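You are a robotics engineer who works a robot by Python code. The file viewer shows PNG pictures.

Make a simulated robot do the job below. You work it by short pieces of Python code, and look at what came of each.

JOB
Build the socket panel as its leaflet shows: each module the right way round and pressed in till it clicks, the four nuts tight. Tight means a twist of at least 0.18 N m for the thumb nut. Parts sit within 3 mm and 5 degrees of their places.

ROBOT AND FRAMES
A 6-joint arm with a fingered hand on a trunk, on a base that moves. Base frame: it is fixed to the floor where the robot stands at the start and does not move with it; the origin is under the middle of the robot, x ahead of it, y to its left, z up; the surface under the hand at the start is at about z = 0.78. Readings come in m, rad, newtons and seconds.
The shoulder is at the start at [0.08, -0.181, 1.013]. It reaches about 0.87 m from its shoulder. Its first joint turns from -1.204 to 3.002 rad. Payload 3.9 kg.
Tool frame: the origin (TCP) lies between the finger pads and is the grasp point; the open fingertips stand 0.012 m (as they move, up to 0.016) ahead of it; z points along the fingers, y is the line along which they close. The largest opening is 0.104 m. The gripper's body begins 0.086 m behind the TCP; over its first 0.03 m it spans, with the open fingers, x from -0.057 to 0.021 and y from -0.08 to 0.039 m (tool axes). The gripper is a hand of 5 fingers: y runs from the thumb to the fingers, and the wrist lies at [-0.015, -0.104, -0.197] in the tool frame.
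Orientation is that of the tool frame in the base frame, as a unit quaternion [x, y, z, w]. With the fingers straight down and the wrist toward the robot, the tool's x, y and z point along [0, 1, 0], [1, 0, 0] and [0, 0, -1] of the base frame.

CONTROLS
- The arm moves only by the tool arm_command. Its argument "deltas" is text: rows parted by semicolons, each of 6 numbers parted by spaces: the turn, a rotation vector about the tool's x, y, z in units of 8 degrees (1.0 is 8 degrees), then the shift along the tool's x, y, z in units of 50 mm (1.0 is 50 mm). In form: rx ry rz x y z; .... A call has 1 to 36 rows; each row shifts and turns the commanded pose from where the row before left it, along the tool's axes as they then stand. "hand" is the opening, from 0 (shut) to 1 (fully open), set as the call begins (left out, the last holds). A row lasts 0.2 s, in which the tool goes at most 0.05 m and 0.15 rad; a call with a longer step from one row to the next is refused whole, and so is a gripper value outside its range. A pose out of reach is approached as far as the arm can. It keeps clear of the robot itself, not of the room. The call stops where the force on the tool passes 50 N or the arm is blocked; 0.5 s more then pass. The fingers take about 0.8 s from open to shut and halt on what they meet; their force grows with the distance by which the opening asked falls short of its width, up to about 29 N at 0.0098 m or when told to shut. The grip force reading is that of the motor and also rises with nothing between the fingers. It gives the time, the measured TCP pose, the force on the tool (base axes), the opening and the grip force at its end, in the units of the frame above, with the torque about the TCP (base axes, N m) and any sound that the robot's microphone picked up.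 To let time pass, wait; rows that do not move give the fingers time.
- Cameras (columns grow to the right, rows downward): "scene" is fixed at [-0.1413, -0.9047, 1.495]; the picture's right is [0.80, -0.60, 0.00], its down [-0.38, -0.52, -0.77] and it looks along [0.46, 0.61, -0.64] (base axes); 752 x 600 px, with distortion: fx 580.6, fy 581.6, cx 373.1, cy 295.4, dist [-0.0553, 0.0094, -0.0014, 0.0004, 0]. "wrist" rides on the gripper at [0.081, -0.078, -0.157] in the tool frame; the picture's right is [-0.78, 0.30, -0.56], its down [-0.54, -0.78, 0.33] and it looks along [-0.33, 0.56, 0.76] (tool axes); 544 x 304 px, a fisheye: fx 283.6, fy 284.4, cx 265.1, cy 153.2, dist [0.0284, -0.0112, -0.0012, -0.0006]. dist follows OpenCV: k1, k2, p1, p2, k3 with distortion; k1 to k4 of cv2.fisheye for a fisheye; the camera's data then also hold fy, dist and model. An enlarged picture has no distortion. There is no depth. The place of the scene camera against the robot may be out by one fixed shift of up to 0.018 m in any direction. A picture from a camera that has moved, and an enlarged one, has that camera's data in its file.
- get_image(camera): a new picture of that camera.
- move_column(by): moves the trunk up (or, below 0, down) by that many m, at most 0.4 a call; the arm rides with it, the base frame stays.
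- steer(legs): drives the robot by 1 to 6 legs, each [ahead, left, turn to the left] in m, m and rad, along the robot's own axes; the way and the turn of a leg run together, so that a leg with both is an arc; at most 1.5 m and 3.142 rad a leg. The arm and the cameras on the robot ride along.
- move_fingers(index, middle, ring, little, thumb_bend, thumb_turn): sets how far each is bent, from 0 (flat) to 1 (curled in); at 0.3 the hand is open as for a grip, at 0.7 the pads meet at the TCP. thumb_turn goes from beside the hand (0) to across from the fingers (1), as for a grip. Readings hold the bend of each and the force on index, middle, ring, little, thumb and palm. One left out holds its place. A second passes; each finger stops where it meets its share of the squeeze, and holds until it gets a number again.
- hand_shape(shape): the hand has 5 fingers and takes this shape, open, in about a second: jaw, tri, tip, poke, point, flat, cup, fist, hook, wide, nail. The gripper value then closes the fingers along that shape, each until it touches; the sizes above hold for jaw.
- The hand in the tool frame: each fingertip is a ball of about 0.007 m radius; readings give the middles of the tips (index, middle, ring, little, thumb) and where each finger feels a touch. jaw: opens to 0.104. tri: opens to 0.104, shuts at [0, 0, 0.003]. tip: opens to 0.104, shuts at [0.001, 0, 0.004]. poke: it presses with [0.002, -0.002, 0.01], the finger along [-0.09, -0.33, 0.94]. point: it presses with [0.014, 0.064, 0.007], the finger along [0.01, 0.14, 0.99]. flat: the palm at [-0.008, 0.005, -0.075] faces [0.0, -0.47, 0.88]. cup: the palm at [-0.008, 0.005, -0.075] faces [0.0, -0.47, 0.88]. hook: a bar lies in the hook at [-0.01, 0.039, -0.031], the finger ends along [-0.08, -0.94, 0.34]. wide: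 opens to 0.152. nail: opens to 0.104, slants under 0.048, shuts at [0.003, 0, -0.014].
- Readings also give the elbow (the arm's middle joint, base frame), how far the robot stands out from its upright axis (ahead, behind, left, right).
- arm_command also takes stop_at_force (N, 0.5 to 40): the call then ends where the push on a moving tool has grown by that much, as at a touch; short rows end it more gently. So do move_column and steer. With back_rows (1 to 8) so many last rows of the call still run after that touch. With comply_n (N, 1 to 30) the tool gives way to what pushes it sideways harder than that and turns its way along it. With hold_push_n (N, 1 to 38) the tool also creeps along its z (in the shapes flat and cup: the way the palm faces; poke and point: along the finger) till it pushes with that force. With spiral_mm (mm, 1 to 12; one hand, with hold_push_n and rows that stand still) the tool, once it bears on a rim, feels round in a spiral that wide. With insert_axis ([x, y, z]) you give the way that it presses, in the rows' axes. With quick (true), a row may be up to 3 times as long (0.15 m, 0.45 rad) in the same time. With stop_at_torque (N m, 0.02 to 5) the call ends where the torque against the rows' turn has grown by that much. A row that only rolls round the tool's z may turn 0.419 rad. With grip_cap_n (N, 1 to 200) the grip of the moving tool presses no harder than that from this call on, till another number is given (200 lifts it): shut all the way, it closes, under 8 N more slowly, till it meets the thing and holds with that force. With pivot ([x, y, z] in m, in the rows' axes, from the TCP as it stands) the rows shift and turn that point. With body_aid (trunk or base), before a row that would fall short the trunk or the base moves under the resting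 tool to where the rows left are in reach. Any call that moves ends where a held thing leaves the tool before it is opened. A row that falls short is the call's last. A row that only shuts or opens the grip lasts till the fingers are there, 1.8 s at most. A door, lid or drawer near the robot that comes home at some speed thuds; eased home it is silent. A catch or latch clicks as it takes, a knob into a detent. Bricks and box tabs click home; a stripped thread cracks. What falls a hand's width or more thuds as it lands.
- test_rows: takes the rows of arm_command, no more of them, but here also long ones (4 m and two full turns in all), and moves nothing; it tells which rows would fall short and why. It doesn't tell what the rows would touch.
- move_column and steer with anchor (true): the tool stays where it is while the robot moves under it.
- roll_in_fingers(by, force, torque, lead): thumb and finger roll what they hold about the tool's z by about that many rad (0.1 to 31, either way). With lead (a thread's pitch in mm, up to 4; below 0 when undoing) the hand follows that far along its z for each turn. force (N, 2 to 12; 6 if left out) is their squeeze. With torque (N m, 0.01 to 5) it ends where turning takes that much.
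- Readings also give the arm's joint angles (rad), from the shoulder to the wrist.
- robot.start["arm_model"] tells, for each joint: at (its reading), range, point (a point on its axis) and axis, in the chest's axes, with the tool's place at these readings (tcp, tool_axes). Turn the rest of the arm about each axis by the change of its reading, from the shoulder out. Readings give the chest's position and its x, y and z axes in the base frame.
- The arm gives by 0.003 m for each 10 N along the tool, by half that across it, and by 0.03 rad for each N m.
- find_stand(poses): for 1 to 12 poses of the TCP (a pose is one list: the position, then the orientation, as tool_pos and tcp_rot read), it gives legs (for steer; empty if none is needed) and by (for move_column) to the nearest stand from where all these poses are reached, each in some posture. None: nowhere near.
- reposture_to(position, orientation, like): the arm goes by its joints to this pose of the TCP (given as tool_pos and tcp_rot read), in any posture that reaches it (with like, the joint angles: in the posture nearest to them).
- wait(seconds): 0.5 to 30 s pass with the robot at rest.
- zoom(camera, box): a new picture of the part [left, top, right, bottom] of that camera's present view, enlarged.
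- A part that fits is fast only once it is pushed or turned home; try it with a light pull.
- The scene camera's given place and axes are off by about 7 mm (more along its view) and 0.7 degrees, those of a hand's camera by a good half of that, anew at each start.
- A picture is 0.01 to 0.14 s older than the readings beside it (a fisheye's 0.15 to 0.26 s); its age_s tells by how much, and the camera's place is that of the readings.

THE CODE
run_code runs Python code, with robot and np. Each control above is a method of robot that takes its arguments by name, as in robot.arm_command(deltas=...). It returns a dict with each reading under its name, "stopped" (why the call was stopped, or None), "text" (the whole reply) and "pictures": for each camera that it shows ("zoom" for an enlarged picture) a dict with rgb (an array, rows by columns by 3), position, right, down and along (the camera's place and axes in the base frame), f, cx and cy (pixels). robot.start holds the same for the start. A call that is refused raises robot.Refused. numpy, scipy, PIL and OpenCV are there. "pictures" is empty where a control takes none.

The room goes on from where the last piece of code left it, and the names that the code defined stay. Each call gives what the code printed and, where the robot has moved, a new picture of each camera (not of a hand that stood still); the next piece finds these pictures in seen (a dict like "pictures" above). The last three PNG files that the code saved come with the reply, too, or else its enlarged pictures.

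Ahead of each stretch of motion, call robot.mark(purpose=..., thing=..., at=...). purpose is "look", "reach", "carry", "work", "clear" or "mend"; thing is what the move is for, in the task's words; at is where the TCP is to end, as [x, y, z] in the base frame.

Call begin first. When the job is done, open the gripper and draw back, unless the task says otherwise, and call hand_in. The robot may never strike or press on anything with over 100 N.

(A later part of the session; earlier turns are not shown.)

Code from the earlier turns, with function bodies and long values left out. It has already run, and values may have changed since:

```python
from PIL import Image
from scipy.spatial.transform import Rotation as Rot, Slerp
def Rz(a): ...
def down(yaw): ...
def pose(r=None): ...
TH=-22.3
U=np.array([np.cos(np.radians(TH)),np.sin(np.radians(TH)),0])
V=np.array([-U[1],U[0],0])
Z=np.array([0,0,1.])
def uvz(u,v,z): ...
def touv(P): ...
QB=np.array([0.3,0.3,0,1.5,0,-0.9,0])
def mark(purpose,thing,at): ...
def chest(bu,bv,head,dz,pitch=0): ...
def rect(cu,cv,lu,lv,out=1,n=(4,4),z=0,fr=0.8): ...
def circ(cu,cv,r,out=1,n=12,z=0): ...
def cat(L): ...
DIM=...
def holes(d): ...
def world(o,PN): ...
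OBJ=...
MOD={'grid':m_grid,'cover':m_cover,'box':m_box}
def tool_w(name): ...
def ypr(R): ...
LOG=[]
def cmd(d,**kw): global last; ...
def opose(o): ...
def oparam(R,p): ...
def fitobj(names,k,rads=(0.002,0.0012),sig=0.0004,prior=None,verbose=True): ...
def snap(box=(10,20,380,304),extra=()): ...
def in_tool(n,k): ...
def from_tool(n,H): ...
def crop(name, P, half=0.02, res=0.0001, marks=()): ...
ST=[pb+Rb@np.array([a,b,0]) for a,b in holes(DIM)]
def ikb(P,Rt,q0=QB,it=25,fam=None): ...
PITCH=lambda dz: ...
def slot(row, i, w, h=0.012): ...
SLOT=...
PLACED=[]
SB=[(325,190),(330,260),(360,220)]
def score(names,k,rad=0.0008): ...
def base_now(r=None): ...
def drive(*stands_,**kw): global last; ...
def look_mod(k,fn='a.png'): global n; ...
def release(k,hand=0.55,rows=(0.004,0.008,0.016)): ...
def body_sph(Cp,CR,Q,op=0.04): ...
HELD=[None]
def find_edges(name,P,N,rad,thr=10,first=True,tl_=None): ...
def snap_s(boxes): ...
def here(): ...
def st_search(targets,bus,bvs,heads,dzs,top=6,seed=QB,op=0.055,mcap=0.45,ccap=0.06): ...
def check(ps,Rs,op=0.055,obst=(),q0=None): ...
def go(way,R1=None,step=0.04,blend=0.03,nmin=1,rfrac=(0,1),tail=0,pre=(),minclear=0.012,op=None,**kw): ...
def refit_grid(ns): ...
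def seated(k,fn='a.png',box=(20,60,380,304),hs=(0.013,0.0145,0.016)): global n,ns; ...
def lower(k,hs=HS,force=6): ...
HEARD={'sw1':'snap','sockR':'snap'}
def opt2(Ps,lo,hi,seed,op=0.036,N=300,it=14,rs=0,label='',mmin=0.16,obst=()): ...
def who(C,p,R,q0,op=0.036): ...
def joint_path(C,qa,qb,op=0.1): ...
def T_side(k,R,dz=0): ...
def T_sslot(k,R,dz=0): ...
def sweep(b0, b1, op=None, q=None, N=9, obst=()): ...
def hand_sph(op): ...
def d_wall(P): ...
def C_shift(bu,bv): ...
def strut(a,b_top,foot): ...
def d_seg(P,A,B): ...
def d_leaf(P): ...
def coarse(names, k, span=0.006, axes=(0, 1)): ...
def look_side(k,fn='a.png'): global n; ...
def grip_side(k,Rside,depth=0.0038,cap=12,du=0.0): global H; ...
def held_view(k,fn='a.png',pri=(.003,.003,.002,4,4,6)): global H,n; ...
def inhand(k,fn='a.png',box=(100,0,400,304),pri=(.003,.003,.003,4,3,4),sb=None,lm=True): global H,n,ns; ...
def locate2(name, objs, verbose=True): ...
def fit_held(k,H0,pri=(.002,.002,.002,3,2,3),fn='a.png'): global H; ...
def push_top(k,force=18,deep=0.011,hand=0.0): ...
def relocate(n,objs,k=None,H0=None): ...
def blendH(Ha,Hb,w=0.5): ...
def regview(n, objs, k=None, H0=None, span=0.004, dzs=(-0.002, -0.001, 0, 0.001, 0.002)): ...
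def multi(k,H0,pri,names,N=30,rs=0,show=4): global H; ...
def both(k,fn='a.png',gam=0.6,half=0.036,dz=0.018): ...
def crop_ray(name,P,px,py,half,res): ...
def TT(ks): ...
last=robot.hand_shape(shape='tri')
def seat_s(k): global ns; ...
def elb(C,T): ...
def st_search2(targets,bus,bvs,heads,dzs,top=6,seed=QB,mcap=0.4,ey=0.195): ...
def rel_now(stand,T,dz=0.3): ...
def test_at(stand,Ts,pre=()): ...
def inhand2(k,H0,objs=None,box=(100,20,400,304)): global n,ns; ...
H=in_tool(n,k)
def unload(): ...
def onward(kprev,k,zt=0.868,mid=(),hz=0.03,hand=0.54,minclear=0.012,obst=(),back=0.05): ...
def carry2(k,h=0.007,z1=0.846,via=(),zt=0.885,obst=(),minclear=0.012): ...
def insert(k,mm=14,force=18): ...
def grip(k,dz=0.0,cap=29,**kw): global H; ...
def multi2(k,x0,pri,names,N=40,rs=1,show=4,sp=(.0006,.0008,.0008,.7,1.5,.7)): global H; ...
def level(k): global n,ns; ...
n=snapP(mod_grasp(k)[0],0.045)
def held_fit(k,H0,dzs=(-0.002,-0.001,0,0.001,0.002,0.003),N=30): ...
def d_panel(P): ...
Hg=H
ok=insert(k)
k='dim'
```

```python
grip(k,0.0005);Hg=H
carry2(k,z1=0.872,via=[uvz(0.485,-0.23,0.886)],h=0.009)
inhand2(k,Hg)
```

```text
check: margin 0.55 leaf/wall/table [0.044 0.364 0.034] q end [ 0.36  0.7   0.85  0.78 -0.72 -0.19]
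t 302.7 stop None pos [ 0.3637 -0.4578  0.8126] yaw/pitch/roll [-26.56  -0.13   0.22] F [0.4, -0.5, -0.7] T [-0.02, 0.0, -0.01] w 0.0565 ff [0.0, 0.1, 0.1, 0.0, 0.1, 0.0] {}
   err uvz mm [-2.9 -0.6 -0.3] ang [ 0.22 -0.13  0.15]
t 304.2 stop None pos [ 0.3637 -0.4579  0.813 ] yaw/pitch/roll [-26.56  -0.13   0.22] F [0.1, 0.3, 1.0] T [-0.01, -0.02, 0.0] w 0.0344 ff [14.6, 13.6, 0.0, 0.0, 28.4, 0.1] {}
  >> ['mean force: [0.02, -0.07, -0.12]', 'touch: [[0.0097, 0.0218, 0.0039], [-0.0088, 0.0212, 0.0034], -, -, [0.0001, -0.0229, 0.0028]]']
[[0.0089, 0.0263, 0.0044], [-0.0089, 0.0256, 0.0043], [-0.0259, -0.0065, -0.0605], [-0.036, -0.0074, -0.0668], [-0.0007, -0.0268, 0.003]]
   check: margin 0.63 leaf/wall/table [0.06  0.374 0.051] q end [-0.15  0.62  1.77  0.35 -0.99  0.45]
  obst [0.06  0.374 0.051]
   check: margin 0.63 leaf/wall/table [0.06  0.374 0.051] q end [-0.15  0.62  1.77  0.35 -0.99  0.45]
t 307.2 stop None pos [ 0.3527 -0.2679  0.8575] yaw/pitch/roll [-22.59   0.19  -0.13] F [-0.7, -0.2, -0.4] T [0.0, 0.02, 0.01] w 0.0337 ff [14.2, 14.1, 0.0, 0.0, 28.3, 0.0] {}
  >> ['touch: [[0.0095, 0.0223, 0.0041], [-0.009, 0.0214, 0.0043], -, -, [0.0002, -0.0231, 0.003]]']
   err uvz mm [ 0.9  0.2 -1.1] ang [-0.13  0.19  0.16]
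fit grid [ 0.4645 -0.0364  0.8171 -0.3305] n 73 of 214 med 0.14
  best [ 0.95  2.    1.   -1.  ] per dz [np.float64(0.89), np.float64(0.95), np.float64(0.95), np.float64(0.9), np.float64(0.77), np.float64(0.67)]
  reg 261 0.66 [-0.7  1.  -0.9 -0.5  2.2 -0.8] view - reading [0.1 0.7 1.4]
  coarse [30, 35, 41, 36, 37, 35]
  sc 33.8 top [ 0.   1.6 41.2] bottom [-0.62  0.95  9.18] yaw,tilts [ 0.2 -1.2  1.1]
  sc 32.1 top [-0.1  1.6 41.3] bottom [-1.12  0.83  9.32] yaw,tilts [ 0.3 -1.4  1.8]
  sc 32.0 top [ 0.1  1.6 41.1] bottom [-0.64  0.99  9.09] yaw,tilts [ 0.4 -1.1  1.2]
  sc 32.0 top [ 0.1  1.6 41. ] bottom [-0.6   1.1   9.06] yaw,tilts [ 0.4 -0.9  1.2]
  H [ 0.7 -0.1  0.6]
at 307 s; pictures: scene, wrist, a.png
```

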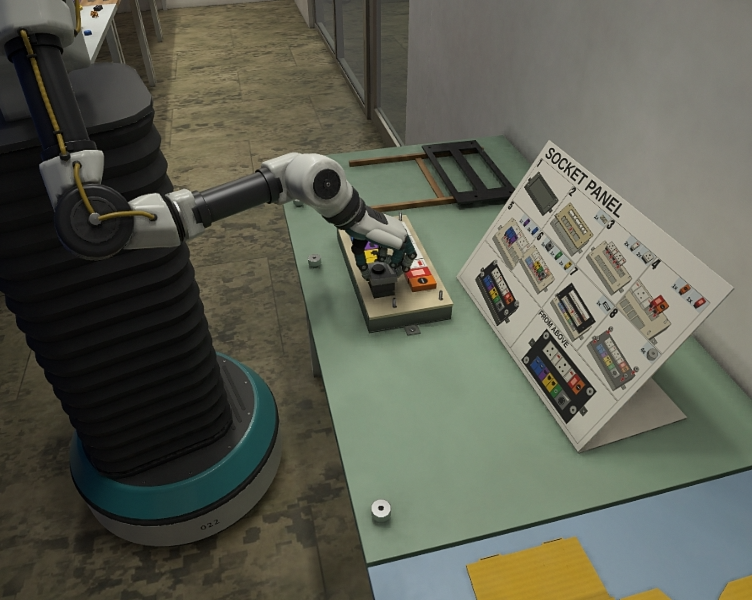

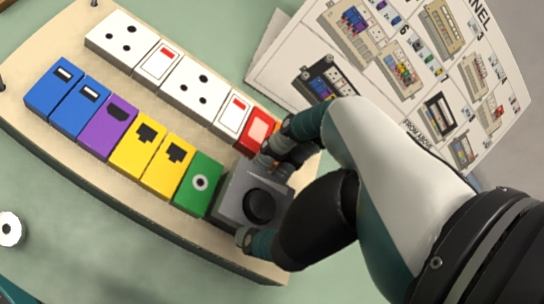

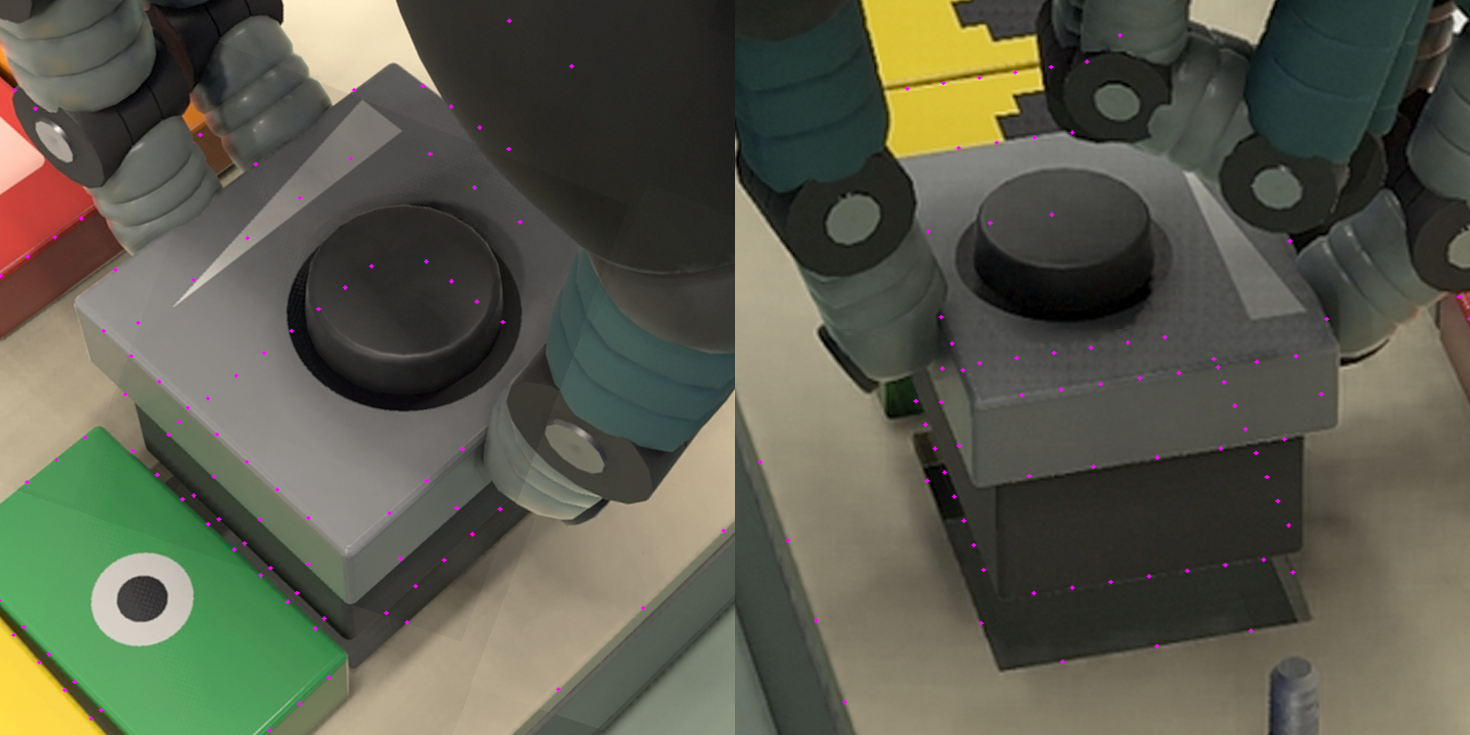

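```python
OBJ[k][5]=0.6;H=in_tool(n,k)
ok=insert(k)
if ok: level(k)
```

```text
t 309.3 stop None pos [ 0.3519 -0.2684  0.831 ] yaw/pitch/roll [-23.09  -0.61   0.95] F [-1.6, 1.1, 2.1] T [0.03, 0.07, 0.04] w 0.0337 ff [14.3, 14.0, 0.0, 0.1, 29.4, 0.0] {}
  >> ['touch: [[0.0092, 0.0231, 0.005], [-0.0093, 0.0222, 0.0041], -, -, [0.0003, -0.0228, 0.0021]]']
  top above grid about 13.3
t 311.1 stop stopped in row 6: the force on the tool changed by as much as was asked; the commanded pose now lies on the row's line, as far along as the tool got pos [ 0.3519 -0.2702  0.83  ] yaw/pitch/roll [-23.    -0.64   1.11] F [-1.0, 1.0, 3.8] T [0.06, 0.1, 0.03] w 0.0328 ff [14.3, 14.2, 0.0, 0.0, 29.8, 0.0] {'heard': 'snap'}
  >> ['touch: [[0.0091, 0.0205, 0.0045], [-0.0082, 0.0208, 0.0041], -, -, [-0.0003, -0.0246, 0.0033]]', 'heard: snap', "stopped in row 6: the force on the tool changed by as much as was asked; the commanded pose now lies on the row's line, as far along as the tool got"]
  top above grid about 12.3 heard snap
fit grid [ 0.4645 -0.0364  0.8171 -0.3215] n 61 of 214 med 0.24
  best [ 0.93  1.2  -0.4  -1.  ] per dz [np.float64(0.83), np.float64(0.93), np.float64(0.93), np.float64(0.87), np.float64(0.77)]
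  reg 229 0.83 [ 0.6  1.  -1.1 -1.2  1.2 -1. ] view - reading [ 2.6  0.7 -0.5]
  seat dim score 17 top - window [ 0.47  0.15 12.53] yaw,tilts [0.3 0.4 1.6]
at 311 s; pictures: scene, wrist, a.png
```

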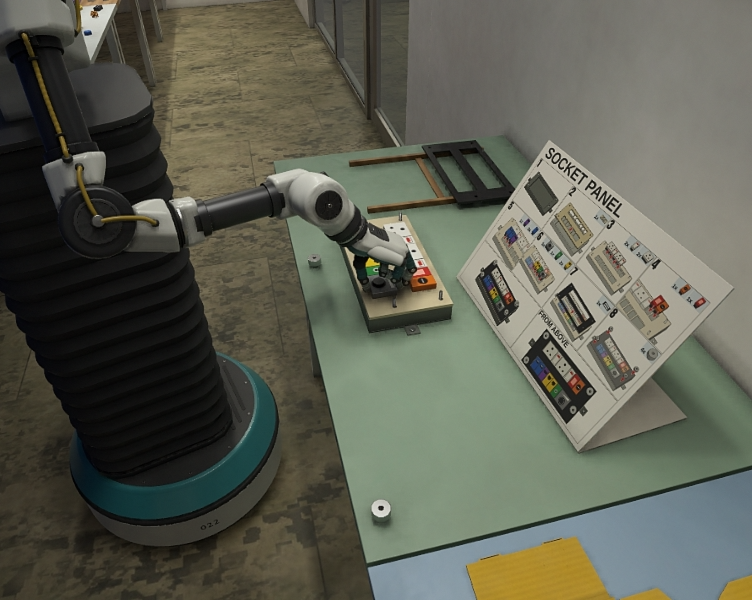

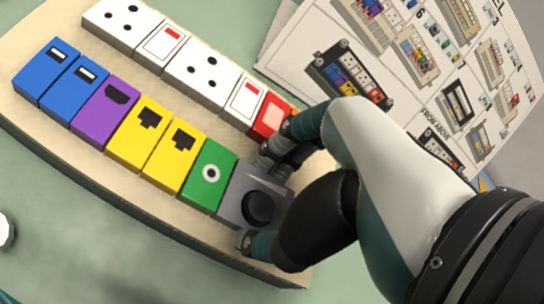

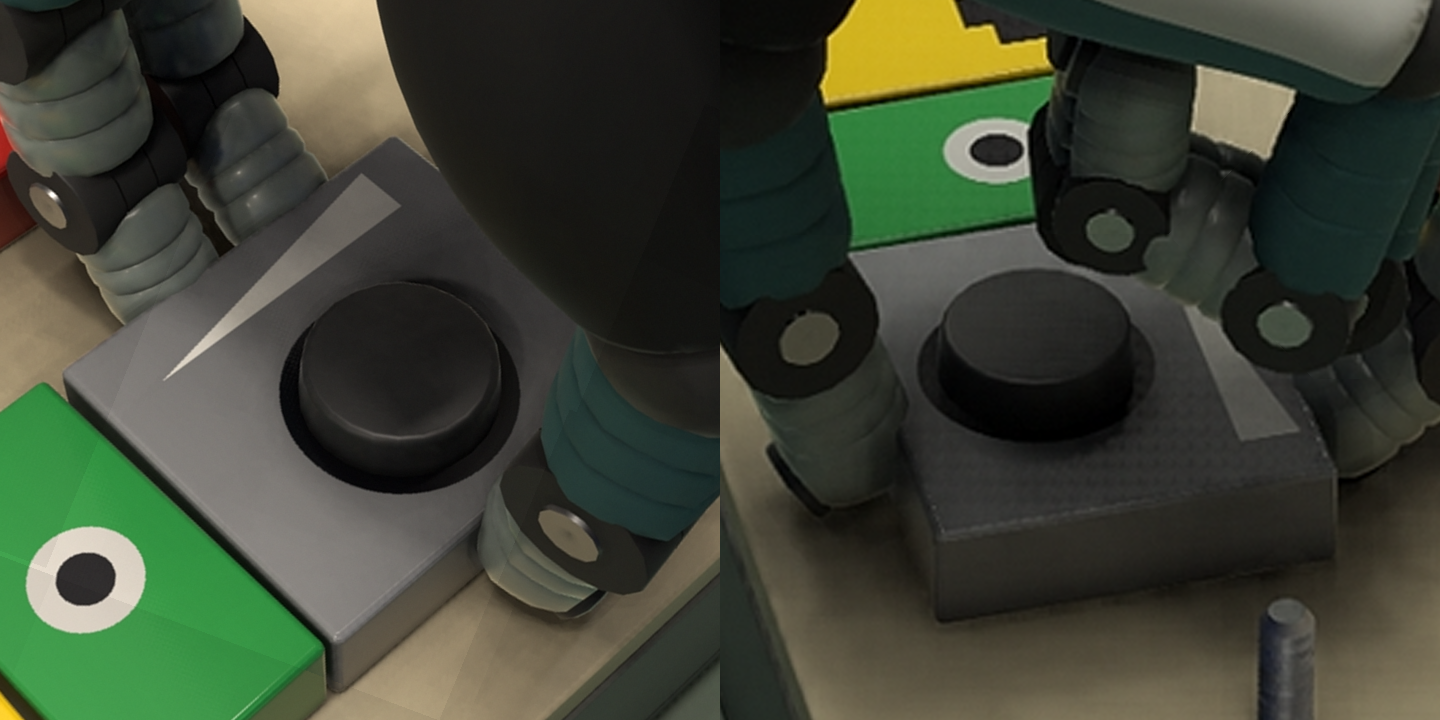

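```python
print(OBJ['cover'],ST,SB)
pcv=opose(OBJ['cover'])[1];pbx=opose(OBJ['box'])[1]
Tc=[(pcv+0.002*Z,down(TH-1.7)),(pcv+0.07*Z,down(TH-1.7)),(uvz(0.5,0.12,0.87),down(TH-1)),(np.r_[pbx[:2],0.87],down(TH-0.5)),(np.r_[pbx[:2],0.825],down(TH-0.5))]
_=st_search2(Tc,np.arange(-0.12,0.11,0.02),np.arange(-0.1,0.5,0.02),np.arange(-20,70,4),[0.3],top=8,ey=0.19)
```

```text
[ 0.75547422  0.30346015  0.79929202 -1.67162714] [array([ 0.52007919, -0.1108544 ,  0.8111    ]), array([ 0.41301597, -0.06590171,  0.8111    ]), array([ 0.41851874, -0.35273955,  0.8111    ]), array([ 0.34097544, -0.3201814 ,  0.8111    ])] [(325, 190), (330, 260), (360, 220)]
[ 0.1 -0.1 68.   0.3] m [0.21 0.63 0.27 0.14 0.2 ] elbow 0.041
[ 0.1  -0.08 64.    0.3 ] m [0.27 0.66 0.31 0.14 0.19] elbow 0.037
[ 0.08 -0.06 60.    0.3 ] m [0.11 0.58 0.35 0.1  0.18] elbow 0.073
[ 8.0e-02 -4.0e-02  5.6e+01  3.0e-01] m [0.17 0.6  0.39 0.1  0.17] elbow 0.065
[ 8.0e-02 -2.0e-02  5.2e+01  3.0e-01] m [0.21 0.61 0.4  0.1  0.17] elbow 0.049
[ 0.1  -0.08 68.    0.3 ] m [0.4  0.72 0.28 0.06 0.13] elbow 0.043
[0.08 0.2  8.   0.3 ] m [0.11 0.35 0.39 0.09 0.3 ] elbow -0.014
[ 1.0e-01 -6.0e-02  6.4e+01  3.0e-01] m [0.44 0.72 0.33 0.06 0.12] elbow 0.041
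at 311 s; pictures: none, as the robot has not moved
```

```python
print('single, other heights');_=st_search2(Tc,np.arange(-0.04,0.11,0.02),np.arange(0.1,0.5,0.02),np.arange(-10,40,3),[0.14,0.18,0.22,0.26,0.3],top=6,ey=0.19)
print('pick only');S,m,de=st_search2(Tc[:2],np.arange(-0.12,0.11,0.02),np.arange(0.1,0.7,0.02),np.arange(-30,30,3),[0.3],top=3,ey=0.19)
S=np.array(S);ok=(m.min(1)>0.28)&(de.min(1)>0);b=base_now();cost=np.hypot(S[:,0]-b[0],S[:,1]-b[1])+np.abs(S[:,2]-b[2])*0.004
for i in np.argsort(np.where(ok,cost,9))[:5]: print(S[i].round(2),m[i].round(2),cost[i].round(2))
```

```text
single, other heights
[0.08 0.2  8.   0.3 ] m [0.11 0.35 0.39 0.09 0.3 ] elbow -0.014
[0.08 0.22 5.   0.3 ] m [0.1  0.33 0.39 0.05 0.32] elbow -0.005
[ 0.06  0.1  29.    0.3 ] m [0.06 0.53 0.4  0.01 0.18] elbow 0.024
[ 0.08  0.16 17.    0.3 ] m [0.24 0.44 0.37 0.01 0.2 ] elbow -0.008
[ 0.06  0.1  26.    0.3 ] m [-0.    0.44  0.43  0.12  0.25] elbow 0.002
[ 0.04  0.1  20.    0.26] m [-0.    0.36  0.38 -0.    0.29] elbow -0.019
pick only
[ 0.06  0.24 27.    0.3 ] m [0.7 0.8] elbow 0.101
[ 0.06  0.22 27.    0.3 ] m [0.64 0.76] elbow 0.09
[ 0.06  0.24 24.    0.3 ] m [0.64 0.74] elbow 0.084
[ 0.06  0.24 12.    0.3 ] [0.29 0.5 ] 0.22
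[ 0.04  0.26 15.    0.3 ] [0.29 0.6 ] 0.23
[0.08 0.22 9.   0.3 ] [0.28 0.39] 0.23
[ 0.04  0.24 18.    0.3 ] [0.31 0.62] 0.23
[2.0e-02 2.6e-01 2.1e+01 3.0e-01] [0.29 0.66] 0.23
at 311 s; pictures: none, as the robot has not moved
```

```python
def marg(S,targets,seed=QB,ey=0.19,op=0.04):
    Ps=[];Rs=[];Cs=[];CRs=[]
    for s in S:
        Cp,CR=chest(*s,PITCH(s[3]))
        for p,R in targets: Ps.append(CR.T@(p-Cp));Rs.append(CR.T@R);Cs.append(Cp);CRs.append(CR)
    Q,m,pts=ikb(np.array(Ps),np.array(Rs),seed);e=pts[:,2];de=np.maximum(-e[:,1]-ey,e[:,0]-0.25)
    Sp,r=body_sph(np.array(Cs),np.array(CRs),Q,op);cl=(d_leaf(Sp)-r).min(1)
    return np.minimum(np.minimum(m,0.2+de*10),(cl-0.01)*10).reshape(len(S),-1)
YW=np.arange(-60,121,15)
NUT={'A':uvz(0.330,0.268,0.797),'B':uvz(0.328,0.032,0.797),'C':uvz(0.31,-0.50,0.797)}
STT=[np.r_[s[:2],0.845] for s in ST]
S=[(a,b_,c,0.3) for a in np.arange(-0.2,0.02,0.04) for b_ in np.arange(0.04,0.42,0.04) for c in np.arange(-15,40,8)]
mc=marg(S,Tc[3:]).min(1)
def best_yaw(P,win=1,S=S):
    m=marg(S,[(P,down(TH+y)) for y in YW]);mw=np.array([m[:,max(i-win,0):i+win+1].min(1) for i in range(len(YW))]).T;return mw.max(1),YW[mw.argmax(1)]
res=[best_yaw(NUT['A'],0),best_yaw(NUT['B'],0),best_yaw(STT[0],2),best_yaw(STT[1],2)]
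sc=np.min([mc]+[r[0] for r in res],0)
for i in np.argsort(-sc)[:10]: print(np.round(S[i],2),'cover %.2f'%mc[i],[(round(float(r[0][i]),2),int(r[1][i])) for r in res])
```

```text
[-0.16  0.32  1.    0.3 ] cover 0.67 [(0.67, 75), (0.85, -30), (0.68, 0), (0.76, 15)]
[-0.12  0.4  -7.    0.3 ] cover 0.67 [(0.7, 60), (0.87, -45), (0.65, 0), (0.76, 0)]
[-0.2   0.16 17.    0.3 ] cover 0.62 [(0.66, 90), (0.8, -15), (0.68, 15), (0.75, 15)]
[-0.12  0.36 -7.    0.3 ] cover 0.71 [(0.61, 75), (0.82, -30), (0.65, 0), (0.8, 30)]
[-0.08  0.36 -7.    0.3 ] cover 0.65 [(0.6, 75), (0.76, -45), (0.72, 15), (0.69, 15)]
[-0.2   0.08 25.    0.3 ] cover 0.60 [(0.67, 105), (0.76, 0), (0.72, 15), (0.75, 30)]
[-0.16  0.36  1.    0.3 ] cover 0.60 [(0.76, 75), (0.82, -30), (0.61, 0), (0.7, 0)]
[-0.2   0.04 25.    0.3 ] cover 0.74 [(0.59, 105), (0.76, 15), (0.61, 15), (0.79, 60)]
[-0.16  0.24  9.    0.3 ] cover 0.59 [(0.65, 90), (0.77, -30), (0.78, 15), (0.75, 15)]
[-0.2   0.12 17.    0.3 ] cover 0.74 [(0.59, 105), (0.76, 15), (0.64, 15), (0.79, 45)]
at 311 s; pictures: none, as the robot has not moved
```

```python
S=[(a,b_,c,0.3) for a in np.arange(-0.26,-0.05,0.03) for b_ in np.arange(-0.14,0.24,0.04) for c in np.arange(0,40,6)]
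YW=np.arange(-75,136,15)
mc=marg(S,Tc[3:]).min(1)
res=[best_yaw(NUT['A'],0,S),best_yaw(NUT['B'],0,S),best_yaw(NUT['C'],0,S),best_yaw(NUT['C']+0.035*Z,0,S),best_yaw(STT[0],2,S),best_yaw(STT[1],2,S),best_yaw(STT[3],2,S)]
sc=np.min([mc]+[r[0] for r in res],0)
for i in np.argsort(-sc)[:10]: print(np.round(S[i],2),'cover %.2f'%mc[i],[(round(float(r[0][i]),2),int(r[1][i])) for r in res])
```

```text
[-0.2   0.14 12.    0.3 ] cover 0.80 [(0.51, 105), (0.79, 15), (0.41, -60), (0.37, -75), (0.53, 15), (0.73, 45), (0.53, -30)]
[-0.17  0.1   6.    0.3 ] cover 0.74 [(0.33, 120), (0.82, 75), (0.51, -75), (0.35, -75), (0.38, 30), (0.54, 60), (0.67, -15)]
[-0.2   0.02 18.    0.3 ] cover 0.82 [(0.44, 105), (0.89, 75), (0.35, 15), (0.31, 30), (0.33, 15), (0.63, 60), (0.57, -15)]
[-0.14  0.06 12.    0.3 ] cover 0.76 [(0.33, 135), (0.77, 90), (0.36, 15), (0.31, 30), (0.58, 45), (0.51, 60), (0.55, -15)]
[-0.2  0.1 12.   0.3] cover 0.82 [(0.34, 120), (0.89, 75), (0.48, -75), (0.31, -75), (0.45, 15), (0.62, 45), (0.58, -30)]
[-0.23  0.1  18.    0.3 ] cover 0.79 [(0.58, 105), (0.8, 15), (0.48, -75), (0.32, -75), (0.3, 15), (0.78, 45), (0.5, -30)]
[-0.17  0.14  6.    0.3 ] cover 0.82 [(0.3, 135), (0.88, 75), (0.52, -75), (0.38, -75), (0.51, 15), (0.57, 45), (0.6, -30)]
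[-0.17  0.14  0.    0.3 ] cover 0.71 [(0.3, 120), (0.78, 60), (0.51, -60), (0.5, -75), (0.3, 15), (0.48, 60), (0.75, -15)]
[-0.17  0.1  12.    0.3 ] cover 0.82 [(0.34, 135), (0.82, 75), (0.43, -75), (0.29, 0), (0.6, 30), (0.62, 60), (0.52, -30)]
[-0.17  0.14 12.    0.3 ] cover 0.81 [(0.42, 105), (0.76, 90), (0.46, -75), (0.29, -75), (0.64, 15), (0.71, 45), (0.46, -30)]
at 311 s; pictures: none, as the robot has not moved
```

```python
PLACED.append('dim');OBJ['dim']=oparam(*slot(*SLOT['dim'],0.013));HELD[0]=None
unload();release('dim',hand=0.54,rows=(0.0005,0.004,0.012,0.03))
P1=(0.055,0.225,15.);P2=(-0.2,0.14,12.)
sweep(base_now(),P1,N=15);print(marg([P1+(0.3,)],Tc[:2]));test_at(P1,Tc[1::-1]);test_at(P2,[Tc[3],Tc[4]])
n=snap((0,0,340,304));ns=snap_s(SB);refit_grid(ns);regview(n,['grid']+PLACED)
Image.fromarray(crop(n,uvz(0.464,-0.02,0.83),0.13,0.0003)).save('a.png');print(HEARD)
```

```text
t 313.0 stop None pos [ 0.352  -0.269   0.8745] yaw/pitch/roll [-23.25  -0.86   0.98] F [0.2, 0.0, 0.1] T [0.0, 0.01, -0.02] w 0.0572 ff [0.0, 0.0, 0.0, 0.1, 0.0, 0.0] {}
   sweep: leaf 0.067 wall 0.239 column 0.056 [] tool [[0.425, -0.114, 0.877], [0.546, -0.001, 0.877], [0.642, 0.134, 0.877]]
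[[0.28170588 0.51092858]]
   every row is in reach
   every row is in reach
fit grid [ 0.4645 -0.0364  0.8171 -0.3263] n 58 of 214 med 0.11
  best [ 0.93 -0.4   0.    1.  ] per dz [np.float64(0.73), np.float64(0.82), np.float64(0.92), np.float64(0.93), np.float64(0.82)]
  reg 391 0.58 [ 3.8  3.3 -1.7 -0.7 -0.1 -0.2] view - reading [ 1.3 -0.3 -1. ]
{'sw1': 'snap', 'sockR': 'snap', 'sockF': 'snap', 'sw2': 'snap', 'orange': 'snap', 'red': 'snap', 'purple': 'snap', 'blue1': 'snap', 'blue2': 'snap', 'yel1': 'snap', 'yel2': 'snap', 'green': 'snap', 'dim': 'snap'}
at 313 s; pictures: scene, wrist, a.png
```

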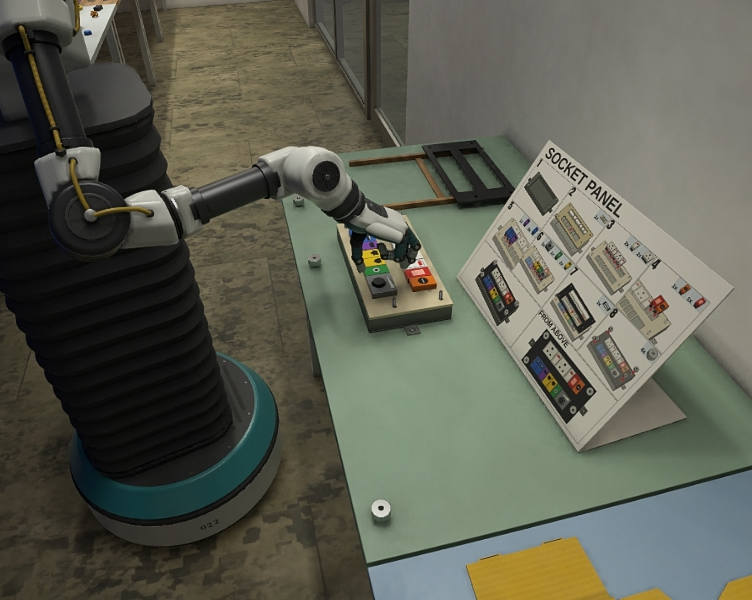

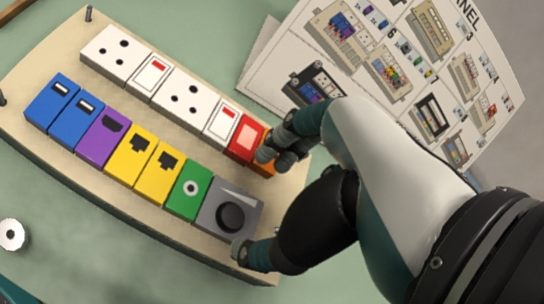

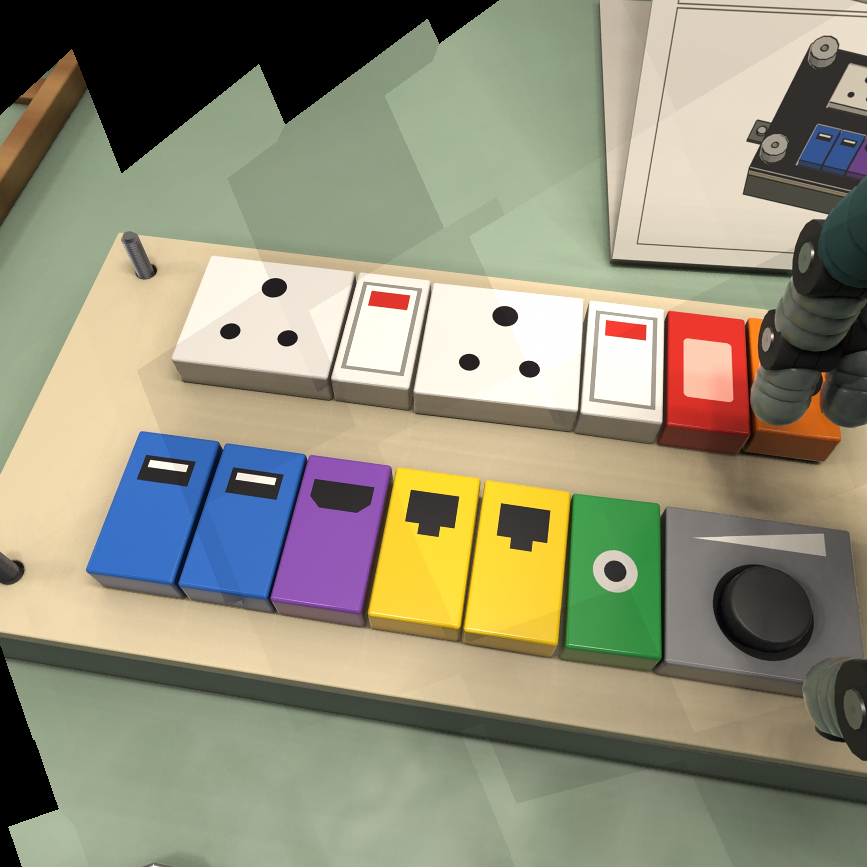

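```python
pcv=opose(OBJ['cover'])[1];mark('reach','cover',pcv)
drive(P1)
Rcv=down(TH+OBJ['cover'][3])@Rot.from_euler('x',-1.5,degrees=True).as_matrix()
go([uvz(0.735,0.275,0.85),pcv+0.03*Z],Rcv,blend=0.03,hand=0.42)
print(last['fingertips'])
n=snap((0,0,420,304));ns=snap_s([(400,125)])
OBJ['cover']=np.r_[OBJ['cover'][:4]];o=OBJ['cover'].copy()
print(coarse([n],'cover'));fitobj(n,'cover',(0.002,0.001),sig=0.0008,prior=(OBJ['cover'].copy(),np.array([.01,.01,.002,5])));print('moved',((OBJ['cover']-o)*[1000,1000,1000,1]).round(1))
Image.fromarray(crop(n,pcv+0.03*V,0.13,0.0003,world(OBJ['cover'],MOD['cover'](DIM))[0])).save('a.png')
p,R=tool_w(n);print('tool - cover',(touv(p-opose(OBJ['cover'])[1])*1000).round(1))
```

```text
t 315.1 stop None pos [ 0.6454 -0.1222  0.8738] yaw/pitch/roll [-0.08 -0.32  1.3 ] F [0.2, -0.8, 0.7] T [0.01, 0.01, -0.02] w 0.0567 ff [0.0, 0.1, 0.1, 0.0, 0.0, 0.0] {}
   base [ 0.053  0.222 14.954] tool uvz [0.643 0.132 0.874]
   check: margin 0.49 leaf/wall/table [0.155 0.128 0.052] q end [ 0.6   0.12  0.79 -0.38 -0.87  0.81]
t 317.8 stop None pos [ 0.8124 -0.0062  0.8287] yaw/pitch/roll [-23.83  -1.26  -0.68] F [0.6, -0.1, 0.4] T [0.02, 0.01, 0.0] w 0.0445 ff [0.0, 0.0, 0.0, 0.1, 0.0, 0.0] {}
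   err uvz mm [-1.5 -0.9 -0.6] ang [-0.07  0.11  0.14]
[[0.0077, 0.0285, 0.0039], [-0.0095, 0.0294, 0.0039], [-0.0248, -0.0068, -0.0549], [-0.0362, -0.0075, -0.061], [-0.0001, -0.0293, 0.0021]]
(np.float64(64.55660757557429), np.float64(0.000899999999999998), np.float64(-0.002100000000000001))
fit cover [ 0.7569  0.3017  0.7991 -1.7644] n 74 of 120 med 0.51
moved [ 1.4 -1.8 -0.2 -0.1]
tool - cover [-0.6  1.1 29.5]
at 318 s; pictures: scene, wrist, a.png
```

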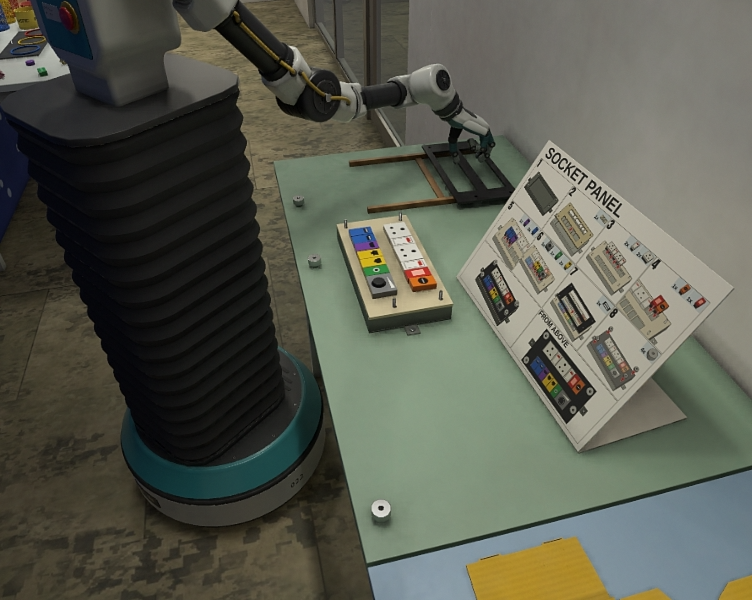

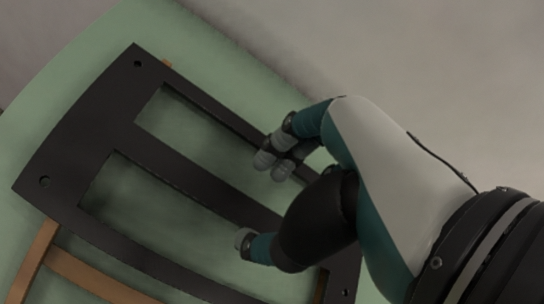

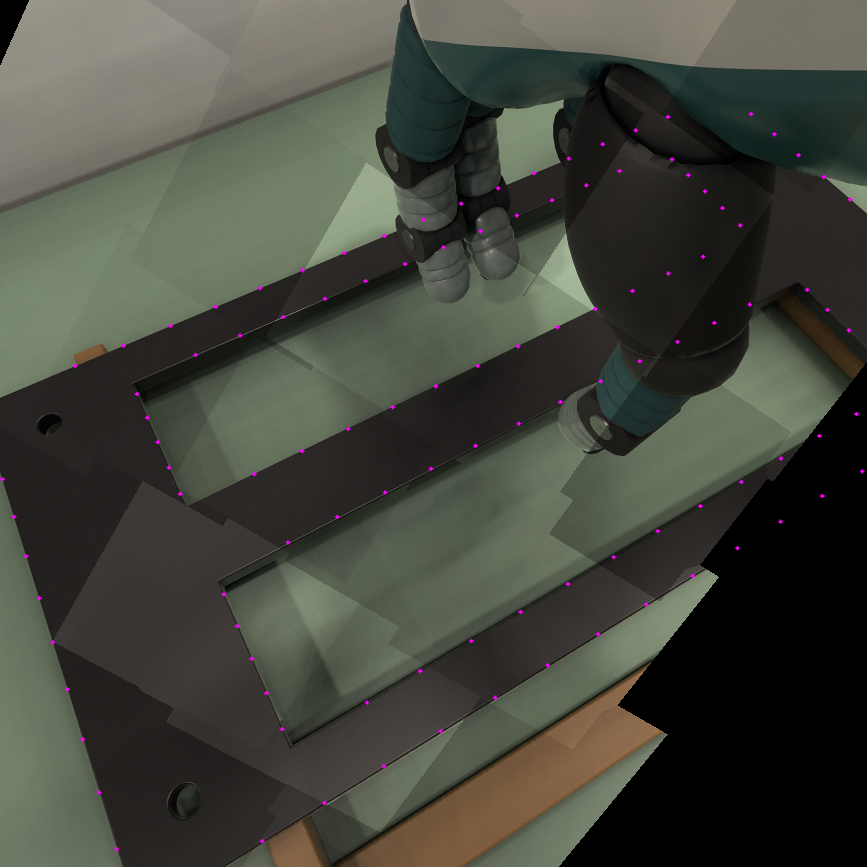

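```python
def m_cov2(d):
    L=[rect(0,0,d['W'],d['L'],1,(10,16))]+[rect(sg*d['row'],0,d['cwl'],d['cwv'],-1,(5,14),fr=0.85) for sg in(1,-1)]+[circ(a,b,d['hr'],-1,8) for a,b in holes(d)]
    return cat(L)
def m_covb(d,th): return cat([rect(0,0,d['W'],d['L'],2,(10,16),z=-th)]+[rect(sg*d['row'],0,d['cwl'],d['cwv'],-2,(5,14),z=-th,fr=0.85) for sg in(1,-1)])
MOD['cover']=m_cov2
fitobj(n,'cover',(0.001,0.0008),sig=0.0008,prior=(OBJ['cover'].copy(),np.array([.01,.01,.002,5])))
for th in np.arange(0.003,0.0095,0.0005):
    P,N=world(OBJ['cover'],m_covb(DIM,th));g,d,off=find_edges(n,P,N,0.0006,thr=6,first=False);print(round(th*1000,1),g.sum(),round(float(np.where(g,np.exp(-(np.nan_to_num(off)/0.0003)**2),0).sum()),1),end=' | ')
Ro,po=opose(OBJ['cover']);P=np.r_[world(OBJ['cover'],m_cov2(DIM))[0],world(OBJ['cover'],m_covb(DIM,0.006))[0]]
im=np.hstack([crop(n,po+Ro@np.array([0.055,0.11,0]),0.035,0.0001,P)[:700,:700],crop(n,po+Ro@np.array([-0.01,0.02,0]),0.035,0.0001,P)[:700,:700]]);Image.fromarray((255*(im/255.)**0.55).astype(np.uint8)).save('a.png')
print(last['wrist_force'],[ (l['time_s'],l['wrist_force']) for l in LOG[:14]])
```

```text
fit cover [ 0.7568  0.3017  0.7991 -1.7713] n 98 of 160 med 0.55
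3.0 8 2.8 | 3.5 8 0.6 | 4.0 0 0.0 | 4.5 0 0.0 | 5.0 1 0.2 | 5.5 15 4.8 | 6.0 15 7.1 | 6.5 16 7.4 | 7.0 14 10.3 | 7.5 15 8.5 | 8.0 15 8.2 | 8.5 12 2.5 | 9.0 9 6.8 | [0.6, -0.1, 0.4] [(15.6, [0.8, 0.1, 0.0]), (17.2, [-0.4, 0.2, -0.1]), (17.8, [-0.2, -0.7, -0.4]), (18.9, [0.0, -0.3, -1.0]), (20.8, [0.4, 0.0, -1.6]), (24.9, [-0.2, 0.3, -1.1]), (25.7, [-0.6, 0.1, -1.8]), (27.0, [0.2, 0.7, -1.7]), (28.9, [-1.2, -0.7, 3.3]), (30.0, [1.0, -0.3, -0.6]), (33.4, [0.4, 0.6, 0.4]), (34.3, [0.7, 1.1, 0.6]), (35.9, [0.9, 0.4, 0.2]), (38.7, [0.0, 0.0, -0.2])]
at 318 s; pictures: a.png
```

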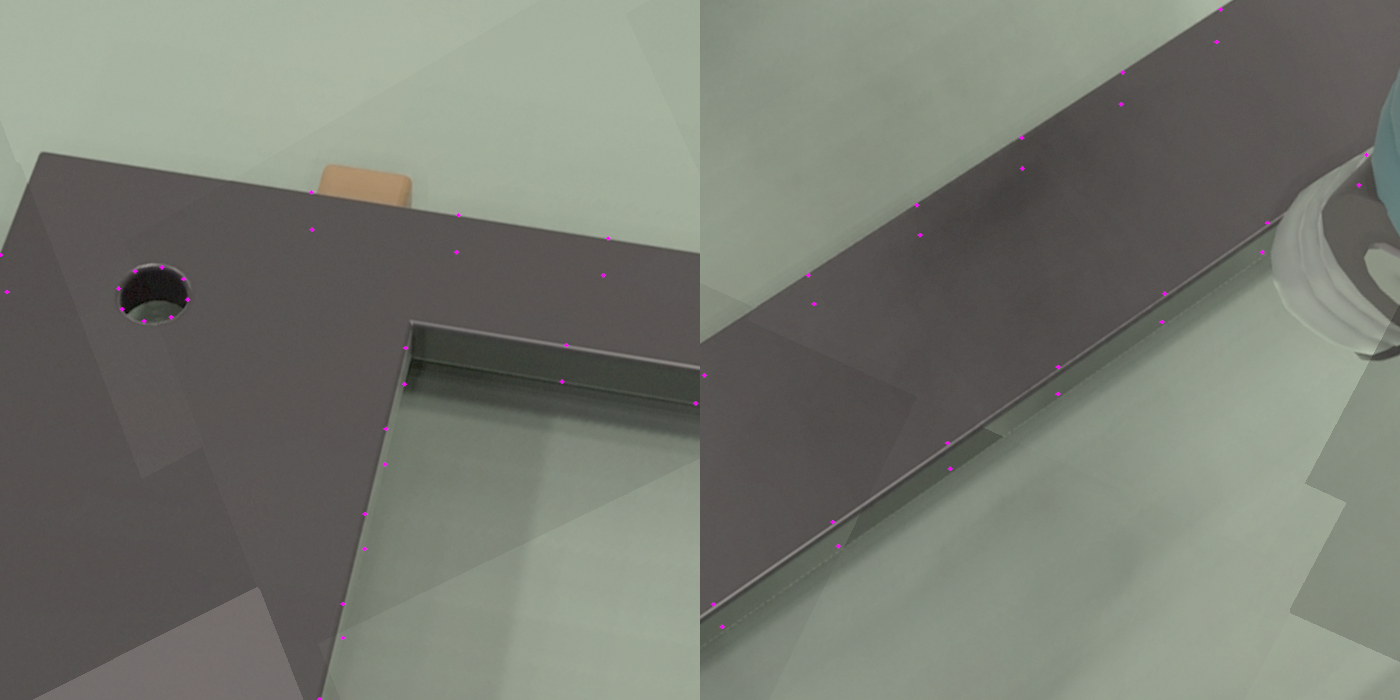

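```python
Ro,po=opose(OBJ['cover']);Rcv=down(TH+OBJ['cover'][3])@Rot.from_euler('x',-1.5,degrees=True).as_matrix();pg_=po+0.0016*Z+0.0004*V
go([pg_+0.014*Z,pg_],Rcv,step=0.014,nmin=2,blend=0.004,rfrac=(0,0.5),stop_at_force=5)
n=snap((0,0,420,304));fitobj(n,'cover',(0.002,0.001),sig=0.0008,prior=(OBJ['cover'].copy(),np.array([.01,.01,.002,5])))
p,R=tool_w(n);print('tool - cover',(touv(p-opose(OBJ['cover'])[1])*1000).round(1),(ypr(R)-[TH+OBJ['cover'][3],0,0]).round(2))
```

```text
check: margin 0.31 leaf/wall/table [0.313 0.133 0.023] q end [ 0.65  0.12  0.61 -0.43 -0.74  0.88]
t 319.4 stop None pos [ 0.813  -0.0061  0.8019] yaw/pitch/roll [-23.83  -1.26  -0.68] F [0.3, 0.6, -0.3] T [-0.04, 0.0, 0.03] w 0.0445 ff [0.0, 0.0, 0.1, 0.0, 0.0, 0.0] {}
   err uvz mm [-2.3  0.8  1.2] ang [-0.07  0.11  0.24]
fit cover [ 0.7576  0.3021  0.7979 -1.7299] n 89 of 160 med 0.68
tool - cover [-1.   0.9  2.3] [ 0.08 -1.39 -0.61]
at 319 s; pictures: scene, wrist, 1996_zoom.png, 1997_zoom.png, 1998_zoom.png
```

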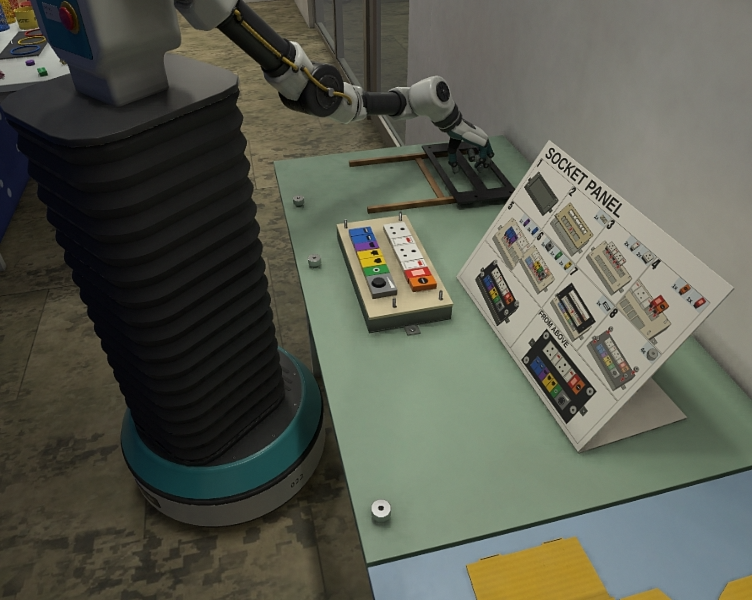

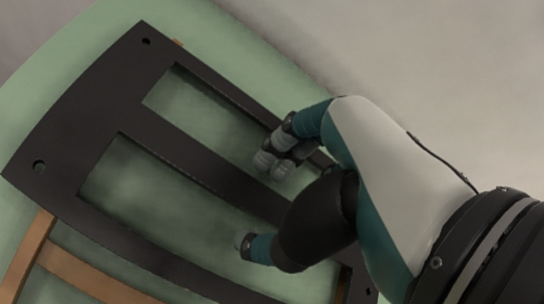

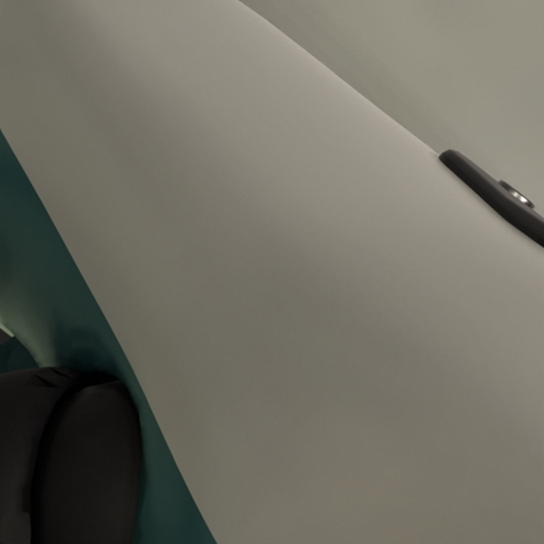

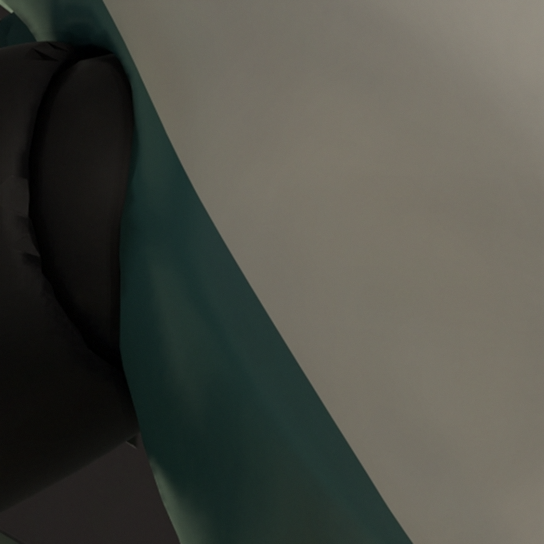

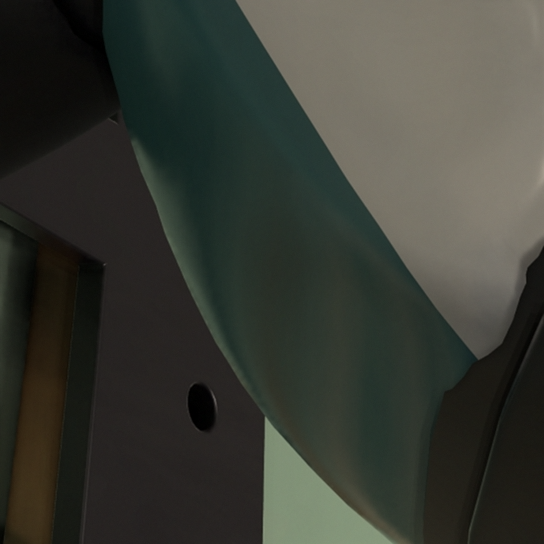

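```python
p,R=pose();d_=R.T@(-0.0006*Z-0.0005*V+0.0005*U)/0.05
cmd('0 0 0 %.5f %.5f %.5f; 0 0 0 0 0 0; 0 0 0 0 0 0; 0 0 0 0 0 0'%tuple(d_),hand=0.0,grip_cap_n=29);print(last['fingertips'])
def cov_view(H0=None,rads=(0.002,0.001),fn=None):
    global n,H
    n=snap((0,0,372,304));x0=np.r_[OBJ['cover'],0,0][:6] if H0 is None else from_tool(n,H0);OBJ['cover']=x0.copy()
    fitobj(n,'cover',rads,sig=0.0008,prior=(x0,np.array([.004,.004,.003,3,3,3])));H=in_tool(n,'cover')
    print('  H',(H[1]*1000).round(1),np.degrees(Rot.from_matrix(H[0]@np.array([[0,1,0],[1,0,0],[0,0,-1.]]).T).as_rotvec()).round(2),'score',round(score([n],'cover')))
    Image.fromarray(crop(n,opose(OBJ['cover'])[1]+0.04*V,0.125,0.0003,world(OBJ['cover'],MOD['cover'](DIM))[0])).save('a.png')
cov_view()
```

```text
t 321.6 stop None pos [ 0.8142 -0.0063  0.801 ] yaw/pitch/roll [-23.83  -1.26  -0.68] F [-0.5, -0.8, 0.3] T [0.04, -0.06, 0.02] w 0.0178 ff [12.9, 13.2, 0.0, 0.1, 26.1, 0.0] {}
  >> ['mean force: [-0.17, 0.17, 0.07]', 'touch: [[0.0082, 0.0113, 0.0042], [-0.0091, 0.0111, 0.0039], -, -, [-0.0004, -0.0132, 0.0033]]']
[[0.0079, 0.0157, 0.0047], [-0.0093, 0.0164, 0.0036], [-0.0252, -0.0073, -0.0614], [-0.0361, -0.0065, -0.0669], [0.0003, -0.0176, 0.0018]]
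fit cover [ 0.756   0.3008  0.7984 -2.4957 -0.091   0.1024] n 84 of 160 med 0.75
  H [-0.  -1.   1.6] [ 1.59 -0.14  0.83] score 57
at 322 s; pictures: scene, wrist, a.png
```

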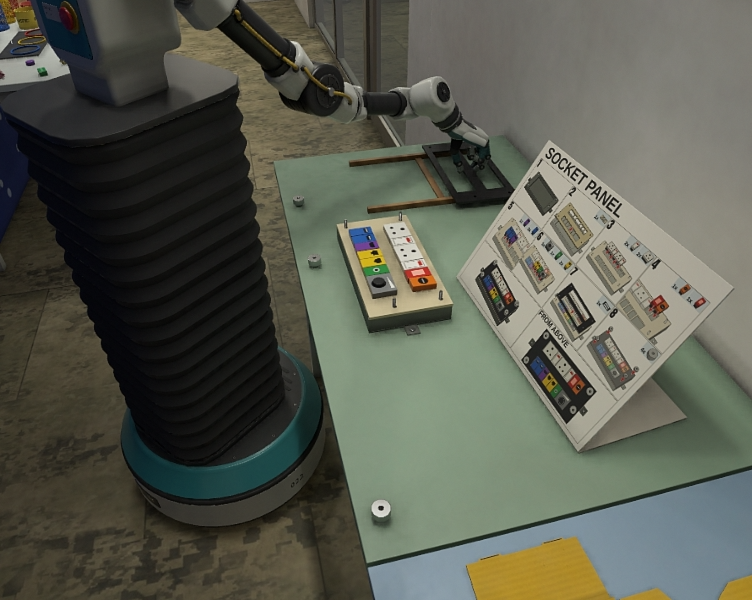

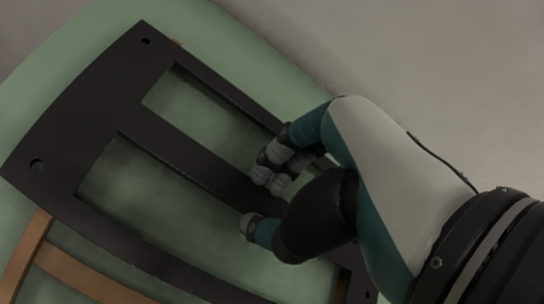

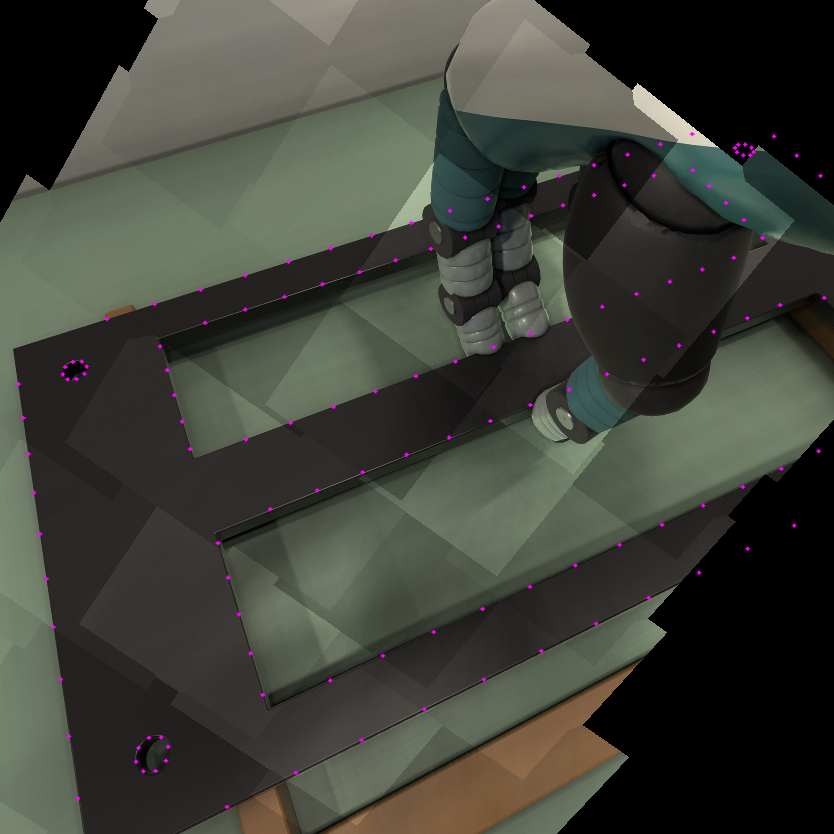

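```python
Hc0=H;mark('carry','cover',np.r_[pbx[:2],0.84])
p,R=here();go(p+0.02*Z,R,step=0.008,nmin=3)
cov_view(H,rads=(0.003,0.0015,0.001))
```

```text
check: margin 0.33 leaf/wall/table [0.311 0.145 0.025] q end [ 0.61  0.12  0.74 -0.38 -0.83  0.82]
t 322.9 stop None pos [ 0.814  -0.0071  0.82  ] yaw/pitch/roll [-23.93  -1.3   -0.52] F [-0.1, -0.3, -1.9] T [0.02, 0.01, 0.02] w 0.018 ff [12.7, 13.3, 0.0, 0.0, 26.0, 0.0] {}
  >> ['touch: [[0.0078, 0.0125, 0.0035], [-0.0089, 0.0108, 0.0025], -, -, [0.0005, -0.0139, 0.004]]']
   err uvz mm [-1.1  1.5 -0.1] ang [0.05 0.07 0.05]
fit cover [ 0.7558  0.3024  0.8183 -2.8617 -1.3139  0.2367] n 84 of 160 med 0.77
  H [ 0.1 -1.4  1.6] [ 1.71 -1.3   1.18] score 57
at 323 s; pictures: scene, wrist, a.png
```

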